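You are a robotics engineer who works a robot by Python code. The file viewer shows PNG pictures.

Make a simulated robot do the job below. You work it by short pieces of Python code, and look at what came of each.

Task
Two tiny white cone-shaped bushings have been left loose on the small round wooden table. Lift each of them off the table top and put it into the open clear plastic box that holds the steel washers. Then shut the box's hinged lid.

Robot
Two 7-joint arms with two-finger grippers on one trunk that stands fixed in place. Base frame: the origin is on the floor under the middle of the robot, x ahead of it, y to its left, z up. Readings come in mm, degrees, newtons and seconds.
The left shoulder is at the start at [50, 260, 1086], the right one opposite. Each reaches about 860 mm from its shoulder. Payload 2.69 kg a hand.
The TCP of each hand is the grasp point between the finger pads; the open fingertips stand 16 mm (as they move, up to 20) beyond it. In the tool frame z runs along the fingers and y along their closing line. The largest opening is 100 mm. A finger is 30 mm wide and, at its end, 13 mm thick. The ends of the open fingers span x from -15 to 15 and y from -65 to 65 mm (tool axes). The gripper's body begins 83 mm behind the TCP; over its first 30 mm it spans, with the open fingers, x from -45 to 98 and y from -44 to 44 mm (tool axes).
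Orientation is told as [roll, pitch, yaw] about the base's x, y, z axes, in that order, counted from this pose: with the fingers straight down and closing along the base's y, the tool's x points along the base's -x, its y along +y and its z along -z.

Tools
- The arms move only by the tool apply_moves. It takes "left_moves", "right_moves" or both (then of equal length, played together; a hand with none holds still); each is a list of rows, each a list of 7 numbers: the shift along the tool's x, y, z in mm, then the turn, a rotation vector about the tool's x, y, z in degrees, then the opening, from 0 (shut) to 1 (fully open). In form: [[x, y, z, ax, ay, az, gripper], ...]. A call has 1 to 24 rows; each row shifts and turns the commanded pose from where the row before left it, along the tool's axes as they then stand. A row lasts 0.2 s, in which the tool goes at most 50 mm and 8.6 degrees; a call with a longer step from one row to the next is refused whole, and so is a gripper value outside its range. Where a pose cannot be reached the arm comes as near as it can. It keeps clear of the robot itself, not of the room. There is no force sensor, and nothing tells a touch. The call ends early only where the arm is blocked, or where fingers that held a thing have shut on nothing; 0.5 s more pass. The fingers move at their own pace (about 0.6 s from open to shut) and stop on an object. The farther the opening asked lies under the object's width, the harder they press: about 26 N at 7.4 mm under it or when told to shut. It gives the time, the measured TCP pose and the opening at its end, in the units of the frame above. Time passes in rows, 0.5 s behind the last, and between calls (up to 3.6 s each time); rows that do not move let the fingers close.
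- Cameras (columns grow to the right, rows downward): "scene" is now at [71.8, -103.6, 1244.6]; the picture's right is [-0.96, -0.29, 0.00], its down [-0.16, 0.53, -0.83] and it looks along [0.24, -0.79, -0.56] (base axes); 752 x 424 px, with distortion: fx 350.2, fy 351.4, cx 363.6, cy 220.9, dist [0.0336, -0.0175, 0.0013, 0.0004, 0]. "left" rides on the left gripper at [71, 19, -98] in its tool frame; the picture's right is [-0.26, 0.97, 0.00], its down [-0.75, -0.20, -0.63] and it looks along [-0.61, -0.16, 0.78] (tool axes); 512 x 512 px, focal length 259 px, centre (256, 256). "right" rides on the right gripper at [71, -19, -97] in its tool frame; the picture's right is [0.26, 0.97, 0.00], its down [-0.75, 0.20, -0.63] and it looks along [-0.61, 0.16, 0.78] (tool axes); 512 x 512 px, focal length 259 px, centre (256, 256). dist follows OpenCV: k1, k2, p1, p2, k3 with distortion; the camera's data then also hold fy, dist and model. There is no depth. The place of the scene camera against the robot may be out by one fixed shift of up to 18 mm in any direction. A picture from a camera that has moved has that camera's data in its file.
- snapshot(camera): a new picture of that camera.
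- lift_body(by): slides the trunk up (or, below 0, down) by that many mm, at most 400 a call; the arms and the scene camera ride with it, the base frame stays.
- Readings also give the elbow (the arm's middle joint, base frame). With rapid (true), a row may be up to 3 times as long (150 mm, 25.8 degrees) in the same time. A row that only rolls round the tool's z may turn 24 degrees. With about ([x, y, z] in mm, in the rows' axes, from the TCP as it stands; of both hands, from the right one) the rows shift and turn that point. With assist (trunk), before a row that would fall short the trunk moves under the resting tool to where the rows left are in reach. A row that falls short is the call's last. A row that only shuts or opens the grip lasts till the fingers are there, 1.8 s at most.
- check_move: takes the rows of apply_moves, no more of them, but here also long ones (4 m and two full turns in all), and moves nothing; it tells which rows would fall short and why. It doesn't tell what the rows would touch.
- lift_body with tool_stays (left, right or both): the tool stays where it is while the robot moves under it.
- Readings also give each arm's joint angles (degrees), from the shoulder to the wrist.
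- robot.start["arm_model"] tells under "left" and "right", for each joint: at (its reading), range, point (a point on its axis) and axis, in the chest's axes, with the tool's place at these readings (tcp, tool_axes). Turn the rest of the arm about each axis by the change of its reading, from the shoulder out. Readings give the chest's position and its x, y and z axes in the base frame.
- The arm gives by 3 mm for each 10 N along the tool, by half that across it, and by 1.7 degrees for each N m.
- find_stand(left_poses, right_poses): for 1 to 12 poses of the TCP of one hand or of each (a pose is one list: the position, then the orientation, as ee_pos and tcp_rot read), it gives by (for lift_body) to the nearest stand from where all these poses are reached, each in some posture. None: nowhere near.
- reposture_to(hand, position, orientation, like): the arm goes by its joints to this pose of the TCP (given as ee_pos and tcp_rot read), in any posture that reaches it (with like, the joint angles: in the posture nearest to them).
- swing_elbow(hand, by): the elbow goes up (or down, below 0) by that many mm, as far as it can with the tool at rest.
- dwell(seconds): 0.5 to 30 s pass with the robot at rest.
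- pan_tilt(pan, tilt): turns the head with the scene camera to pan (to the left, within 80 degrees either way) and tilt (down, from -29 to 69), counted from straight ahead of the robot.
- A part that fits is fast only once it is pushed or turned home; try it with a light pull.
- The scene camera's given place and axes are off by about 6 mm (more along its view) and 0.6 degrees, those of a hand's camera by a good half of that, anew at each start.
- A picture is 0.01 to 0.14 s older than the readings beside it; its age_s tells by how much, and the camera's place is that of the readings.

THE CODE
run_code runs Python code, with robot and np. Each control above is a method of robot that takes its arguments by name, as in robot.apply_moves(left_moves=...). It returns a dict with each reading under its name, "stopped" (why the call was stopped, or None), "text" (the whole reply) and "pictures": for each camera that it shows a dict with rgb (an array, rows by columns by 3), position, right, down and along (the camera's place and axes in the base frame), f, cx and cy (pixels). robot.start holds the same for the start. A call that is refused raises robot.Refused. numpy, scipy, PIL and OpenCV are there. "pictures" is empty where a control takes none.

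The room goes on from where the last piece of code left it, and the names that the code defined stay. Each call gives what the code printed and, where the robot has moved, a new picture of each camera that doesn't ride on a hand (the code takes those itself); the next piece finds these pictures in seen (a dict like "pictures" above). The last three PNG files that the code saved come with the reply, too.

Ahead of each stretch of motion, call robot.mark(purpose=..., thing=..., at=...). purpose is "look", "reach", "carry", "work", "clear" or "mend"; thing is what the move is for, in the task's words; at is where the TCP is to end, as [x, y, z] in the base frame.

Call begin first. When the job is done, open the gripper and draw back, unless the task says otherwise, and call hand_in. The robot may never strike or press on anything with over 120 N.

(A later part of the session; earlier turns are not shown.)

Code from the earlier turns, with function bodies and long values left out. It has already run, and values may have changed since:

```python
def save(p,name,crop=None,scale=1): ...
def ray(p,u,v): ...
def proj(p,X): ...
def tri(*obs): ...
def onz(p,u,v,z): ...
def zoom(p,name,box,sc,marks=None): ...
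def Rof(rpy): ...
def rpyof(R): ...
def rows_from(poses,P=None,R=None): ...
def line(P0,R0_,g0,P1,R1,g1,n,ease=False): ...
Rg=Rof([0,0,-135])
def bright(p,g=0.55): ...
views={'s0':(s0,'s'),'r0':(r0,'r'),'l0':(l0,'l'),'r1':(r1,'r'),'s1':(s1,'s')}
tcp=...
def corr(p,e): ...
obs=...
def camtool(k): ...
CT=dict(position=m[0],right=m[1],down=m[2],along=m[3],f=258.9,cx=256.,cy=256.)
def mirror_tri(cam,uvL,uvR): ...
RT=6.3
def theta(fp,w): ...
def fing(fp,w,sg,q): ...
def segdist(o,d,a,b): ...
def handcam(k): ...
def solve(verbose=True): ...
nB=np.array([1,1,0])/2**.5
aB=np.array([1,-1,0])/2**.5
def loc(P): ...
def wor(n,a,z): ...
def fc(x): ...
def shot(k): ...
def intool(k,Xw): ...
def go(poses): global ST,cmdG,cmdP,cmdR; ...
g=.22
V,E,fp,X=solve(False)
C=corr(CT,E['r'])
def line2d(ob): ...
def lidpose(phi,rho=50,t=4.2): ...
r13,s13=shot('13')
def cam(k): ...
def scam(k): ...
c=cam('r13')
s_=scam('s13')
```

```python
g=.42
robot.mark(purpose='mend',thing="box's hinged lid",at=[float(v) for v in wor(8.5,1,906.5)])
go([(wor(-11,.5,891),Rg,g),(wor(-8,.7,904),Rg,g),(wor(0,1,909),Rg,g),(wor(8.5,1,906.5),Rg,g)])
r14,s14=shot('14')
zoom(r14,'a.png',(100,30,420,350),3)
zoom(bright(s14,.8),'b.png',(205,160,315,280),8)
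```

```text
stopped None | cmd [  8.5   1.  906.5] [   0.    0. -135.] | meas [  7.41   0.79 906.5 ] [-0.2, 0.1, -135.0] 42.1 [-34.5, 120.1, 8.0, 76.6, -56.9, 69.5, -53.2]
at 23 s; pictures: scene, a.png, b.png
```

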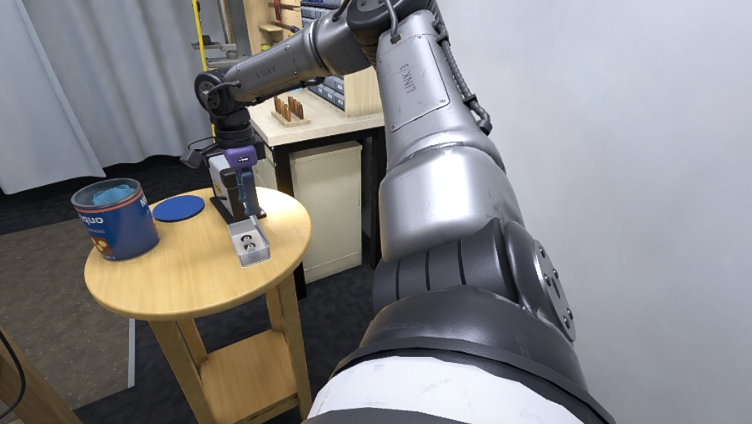

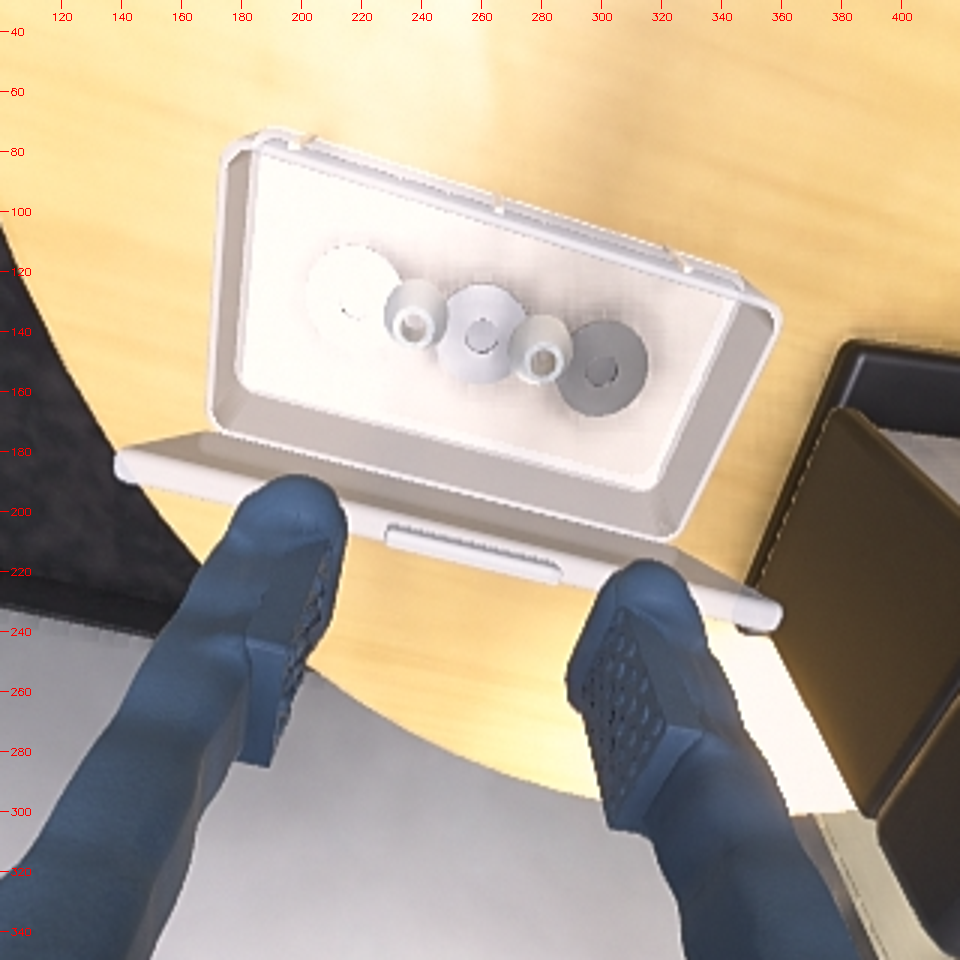

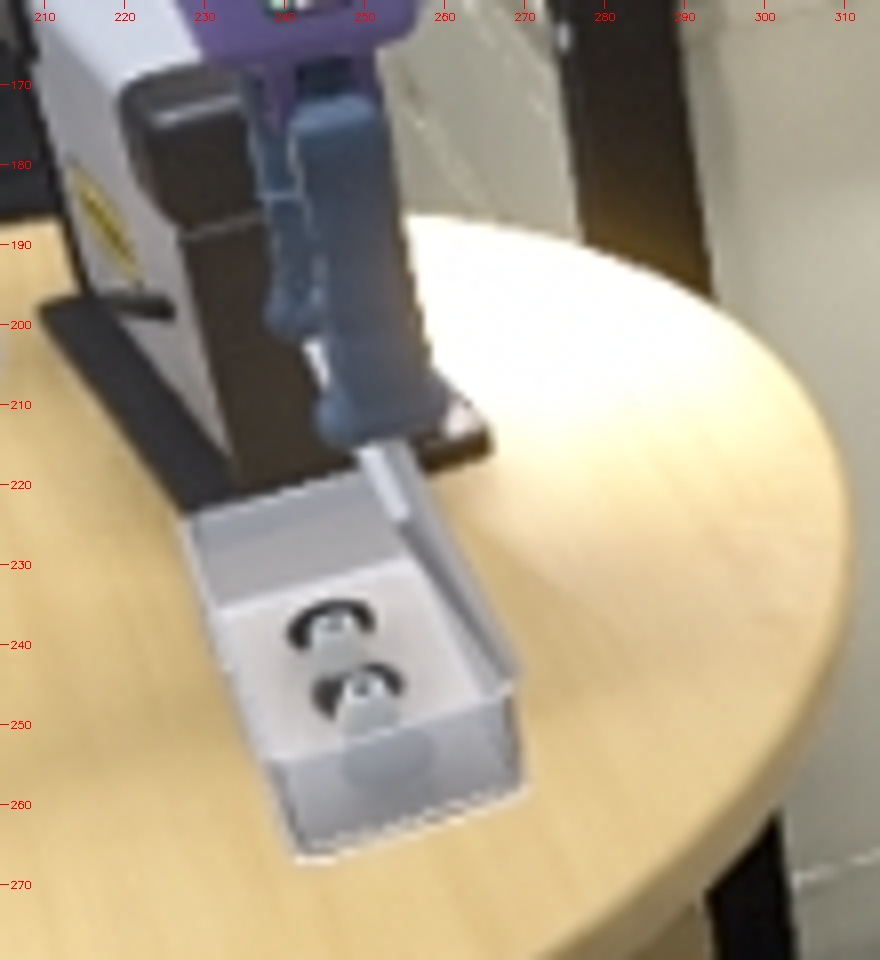

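```python
Hn=-4
def edgepose(psi,off=1.5,dz=0):
    f=np.radians(psi);return wor(Hn+60*np.cos(f)-off,1,825+60*np.sin(f)+19.7-0.6+dz)
robot.mark(purpose='work',thing="box's hinged lid",at=[float(v) for v in edgepose(4.3,4)])
go([(edgepose(p),Rg,g) for p in (75,69,61,52,43,35)])
r15,s15=shot('15')
zoom(r15,'a.png',(100,60,420,380),3)
zoom(bright(s15,.8),'b.png',(195,170,305,290),8)
```

```text
stopped None | cmd [ 43.65   1.   878.51] [   0.    0. -135.] | meas [ 42.7   1.  878. ] [-0.2, 0.0, -135.0] 42.1 [-43.4, 123.6, 12.2, 75.6, -54.4, 65.0, -51.0]
at 25 s; pictures: scene, a.png, b.png
```

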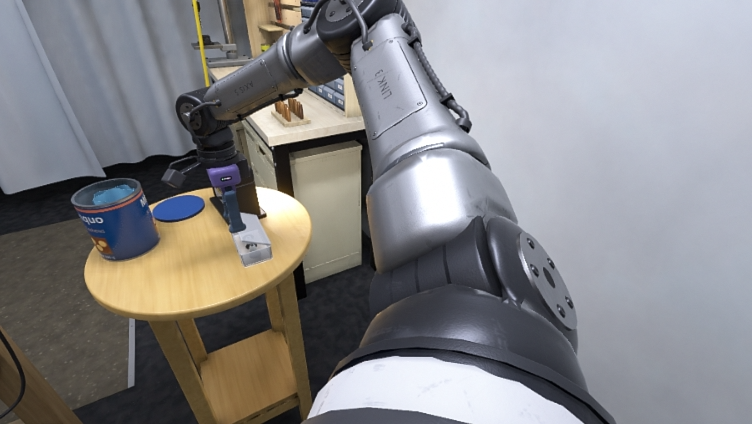

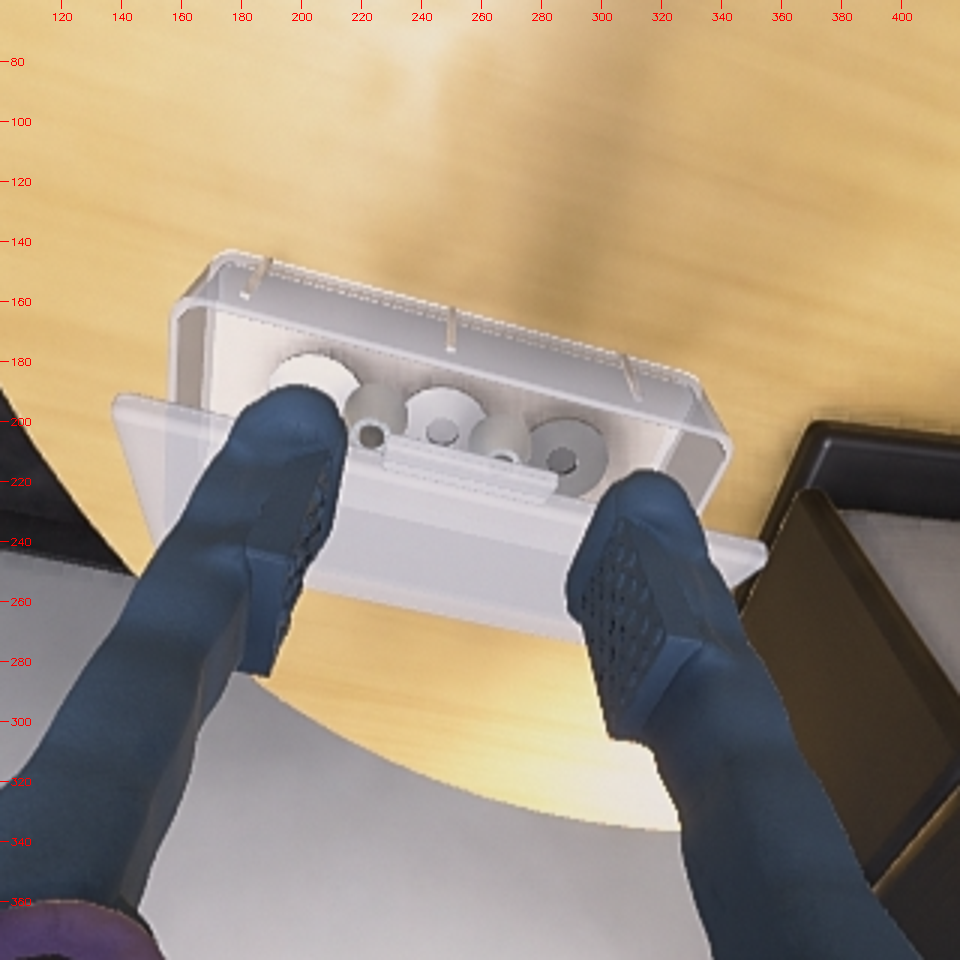

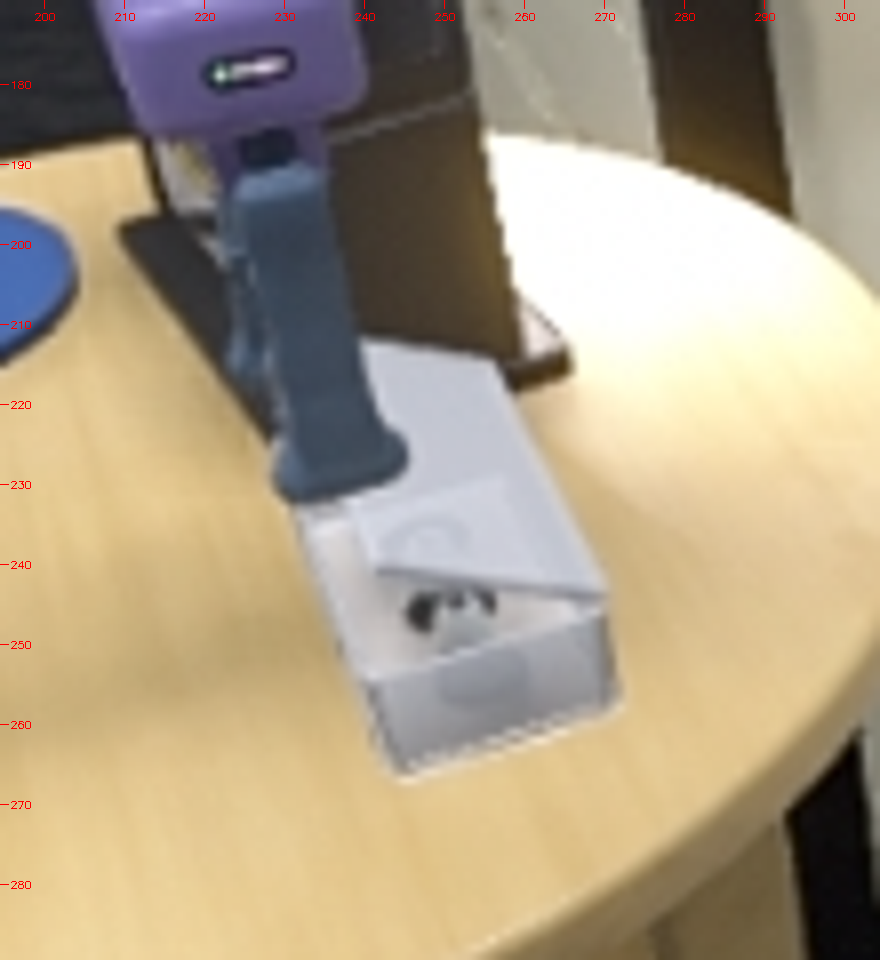

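```python
c=cam('r15');print('rib2',loc(onz(c,249.6,176,817.8)),'w2',loc(onz(c,247,203,795.3)))
robot.mark(purpose='work',thing="box's hinged lid",at=[float(v) for v in wor(44,1,846)])
go([(wor(44.5,1,z),Rg,g) for z in (869,860,853,848.5,845.8)])
r16,s16=shot('16')
zoom(r16,'a.png',(110,120,390,330),4)
zoom(bright(s16,.9),'b.png',(205,195,290,280),11)
```

```text
rib2 [ 50.9  -4.6 817.8] w2 [ 21.08   0.4  795.3 ]
stopped None | cmd [ 44.5   1.  845.8] [   0.    0. -135.] | meas [ 43.83   1.71 848.9 ] [0.1, 0.1, -134.9] 41.5 [-47.9, 123.6, 13.1, 75.1, -54.1, 61.3, -51.1]
at 26 s; pictures: scene, a.png, b.png
```

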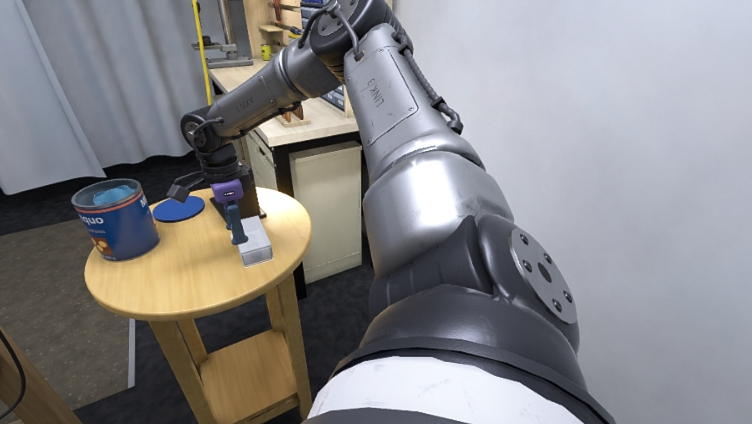

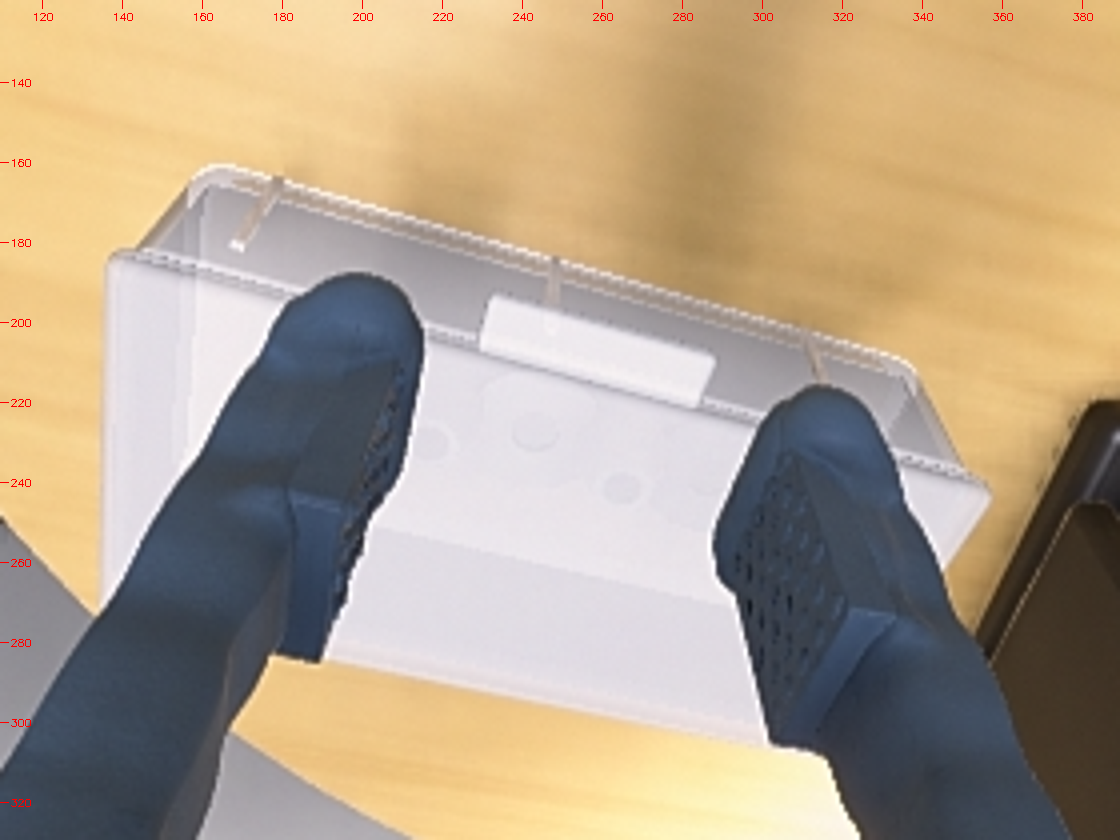

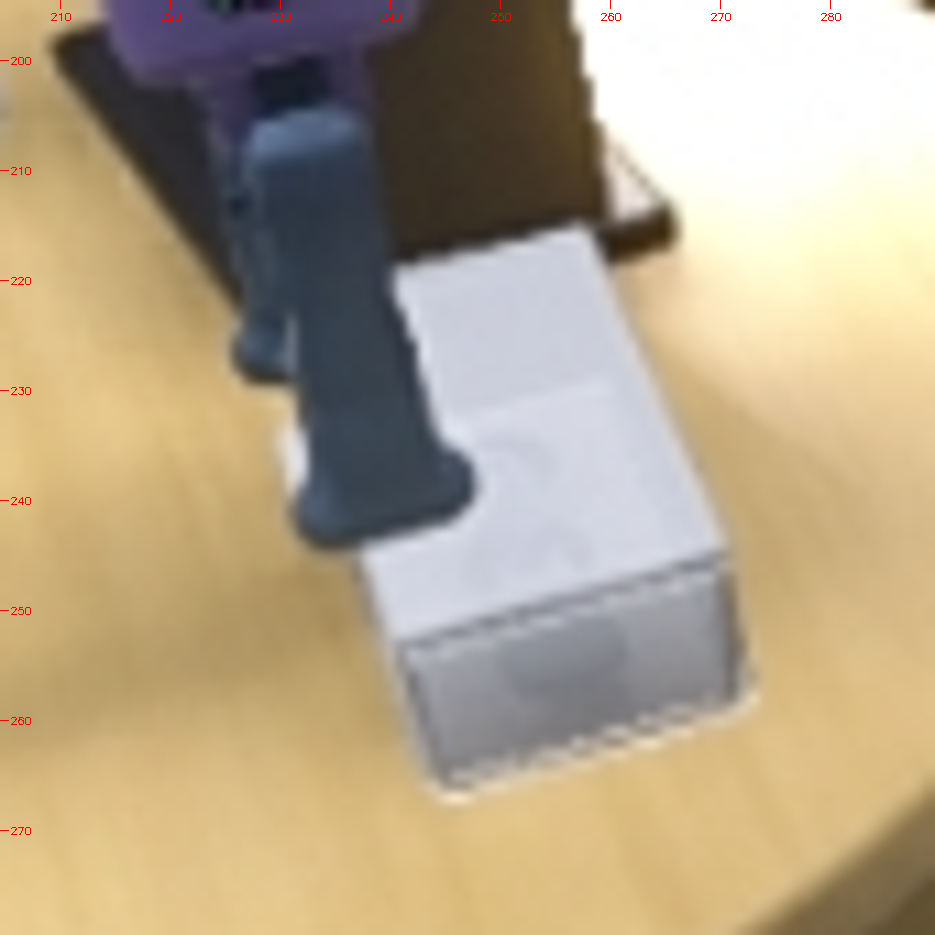

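```python
c=cam('r16');s_=scam('s16')
P,e=tri((c,136,182.5),(s_,240,252.9));print('front near top',loc(P),e)
def ona(p,u,v,a):
    o,d=ray(p,u,v);t=(a-loc(o)[1])/(d@aB);return loc(o+t*d)
im=np.asarray(s16['rgb']).astype(float).mean(2)
pts=[]
for u in range(243,269,2):
    v0=int(round(252.7+(u-240)*(244-252.7)/30.5));col=im[v0-3:v0+3,u];gr=-np.diff(col);gr[gr<3]=0
    v=v0-3+.5+(gr*np.arange(len(gr))).sum()/gr.sum();pts.append(ona(s_,u,v,-58.5))
pts=np.array(pts);k=np.polyfit(pts[:,0],pts[:,2],1);print('lid slope deg',np.degrees(np.arctan(k[0])),pts[:,2])
print('rib1',loc(onz(c,168.5,180.6,818)))
```

```text
front near top [ 50.6  -58.43 829.12] [0.1, 0.1]
lid slope deg 1.1839294339636808 [828.98 829.29 828.78 829.01 829.33 828.85 829.15 828.6  828.77 828.38
 828.5  828.06 828.32]
rib1 [ 49.89 -46.36 818.  ]
at 26 s; pictures: none, as the robot has not moved
```

```python
def avg(camn,n=6): return np.mean([robot.snapshot(camera=camn)['pictures'][camn]['rgb'].astype(float) for _ in range(n)],0)
def edge(img,p0,p1,sign,a):
    im=np.asarray(img).astype(float).mean(2);pts=[]
    for u in range(int(p0[0])+3,int(p1[0])-2):
        v0=int(round(p0[1]+(u-p0[0])*(p1[1]-p0[1])/(p1[0]-p0[0])));col=im[v0-3:v0+4,u];gr=sign*np.diff(col);gr[gr<.25*gr.max()]=0
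        v=v0-3+.5+(gr*np.arange(len(gr))).sum()/gr.sum();pts.append(ona(s_,u,v,a))
    pts=np.array(pts);return round(np.degrees(np.arctan(np.polyfit(pts[:,0],pts[:,2],1)[0])),2),pts[:,2].mean().round(1)
print('lid',edge(s16['rgb'],(240,252.7),(270.5,244),-1,-58.5))
print('foot',edge(s16['rgb'],(244.3,266.5),(273.5,257.5),1,-57.5))
print('rim earlier',edge(s14['rgb'],(237.5,255),(268,246),-1,-57.5),'foot earlier',edge(s14['rgb'],(241.5,267),(271,258),1,-57.5))
```

```text
lid (np.float64(1.3), np.float64(828.2))
foot (np.float64(1.98), np.float64(793.5))
rim earlier (np.float64(0.02), np.float64(823.1)) foot earlier (np.float64(0.32), np.float64(794.7))
at 26 s; pictures: none, as the robot has not moved
```

```python
robot.mark(purpose='work',thing="box's hinged lid",at=[float(v) for v in wor(44,1,843.5)])
go([(wor(44,1,843.5),Rg,g)])
r17,s17=shot('17')
end=wor(75,-45,985)
robot.mark(purpose='clear',thing="box's hinged lid",at=[float(v) for v in end])
go([(wor(44,1,857),Rg,g),(wor(46,-1,885),Rg,.55),(wor(55,-14,922),Rg,.8),(wor(67,-32,959),Rg,1),(end,Rg,1)])
r18,s18=shot('18')
zoom(r18,'a.png',(190,80,370,240),6)
zoom(bright(s18,.9),'b.png',(205,195,290,280),11)
print('lid pressed',edge(s17['rgb'],(240,252.7),(270.5,244),-1,-58.5),'lid free',edge(s18['rgb'],(240,252.7),(270.5,244),-1,-58.5))
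```

```text
stopped None | cmd [ 44.    1.  843.5] [   0.    0. -135.] | meas [ 43.97   1.71 848.7 ] [0.1, 0.1, -134.9] 41.5 [-48.1, 123.7, 13.2, 75.0, -54.1, 61.3, -51.2]
stopped None | cmd [ 75. -45. 985.] [   0.    0. -135.] | meas [ 76.21 -45.95 987.3 ] [0.1, 0.3, -135.1] 99.7 [-26.4, 128.1, 10.3, 84.5, -53.1, 74.9, -42.8]
lid pressed (np.float64(1.04), np.float64(828.2)) lid free (np.float64(0.31), np.float64(828.1))
at 28 s; pictures: scene, a.png, b.png
```

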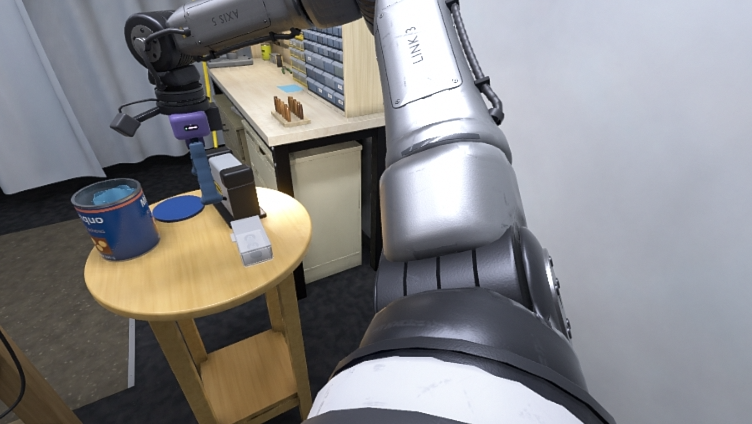

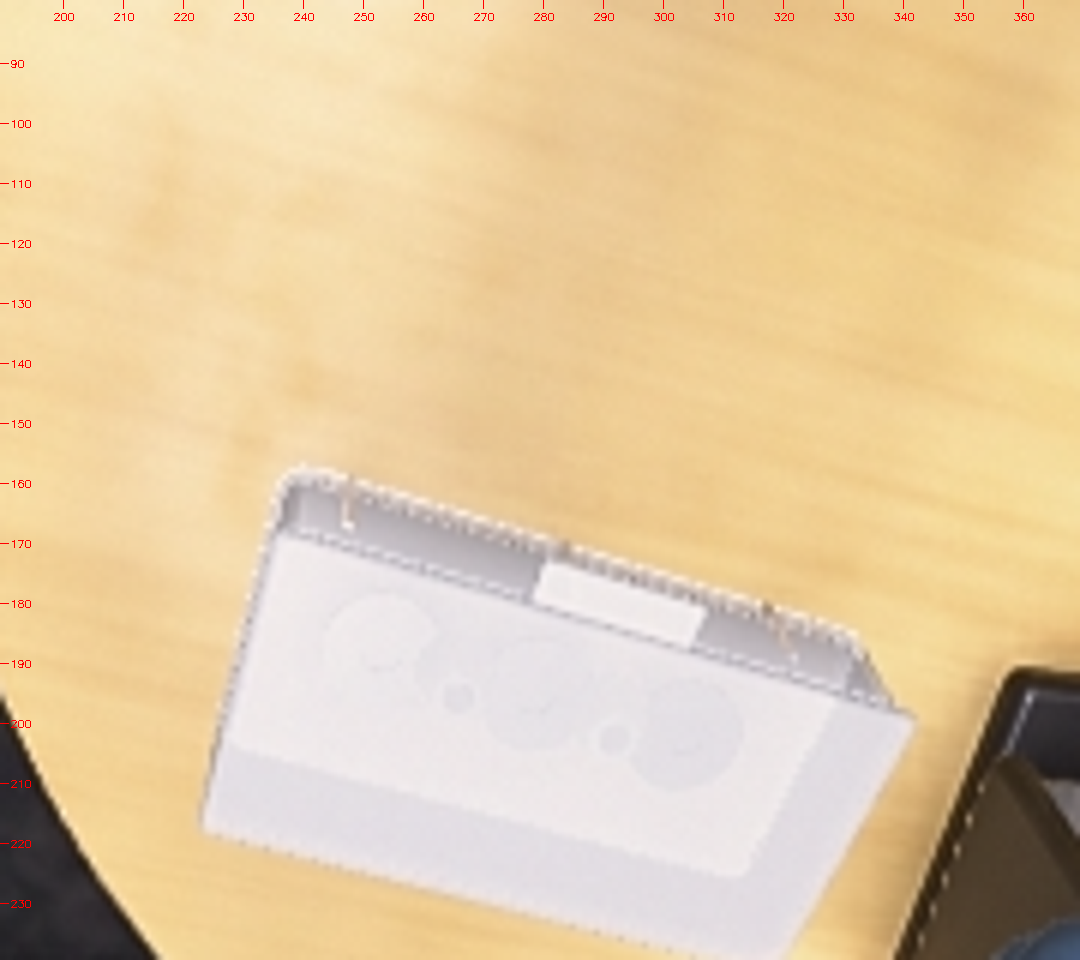

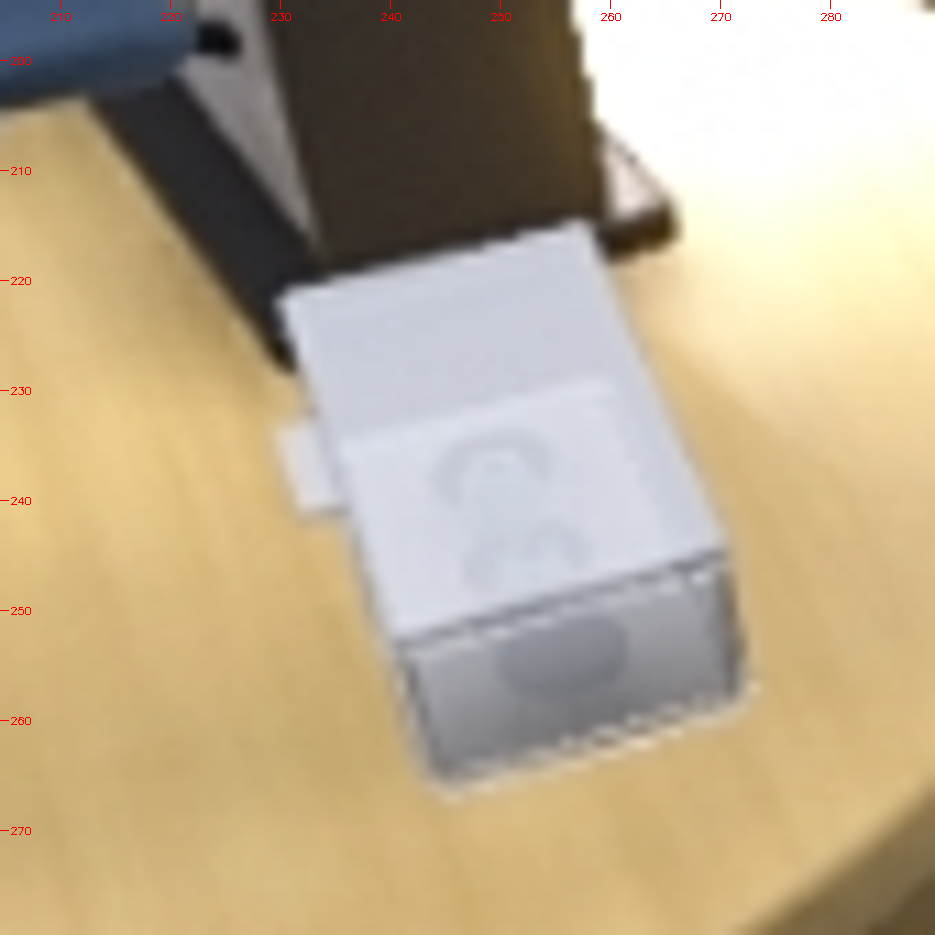

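Request:
hand_in()

```text
Handed in.
```

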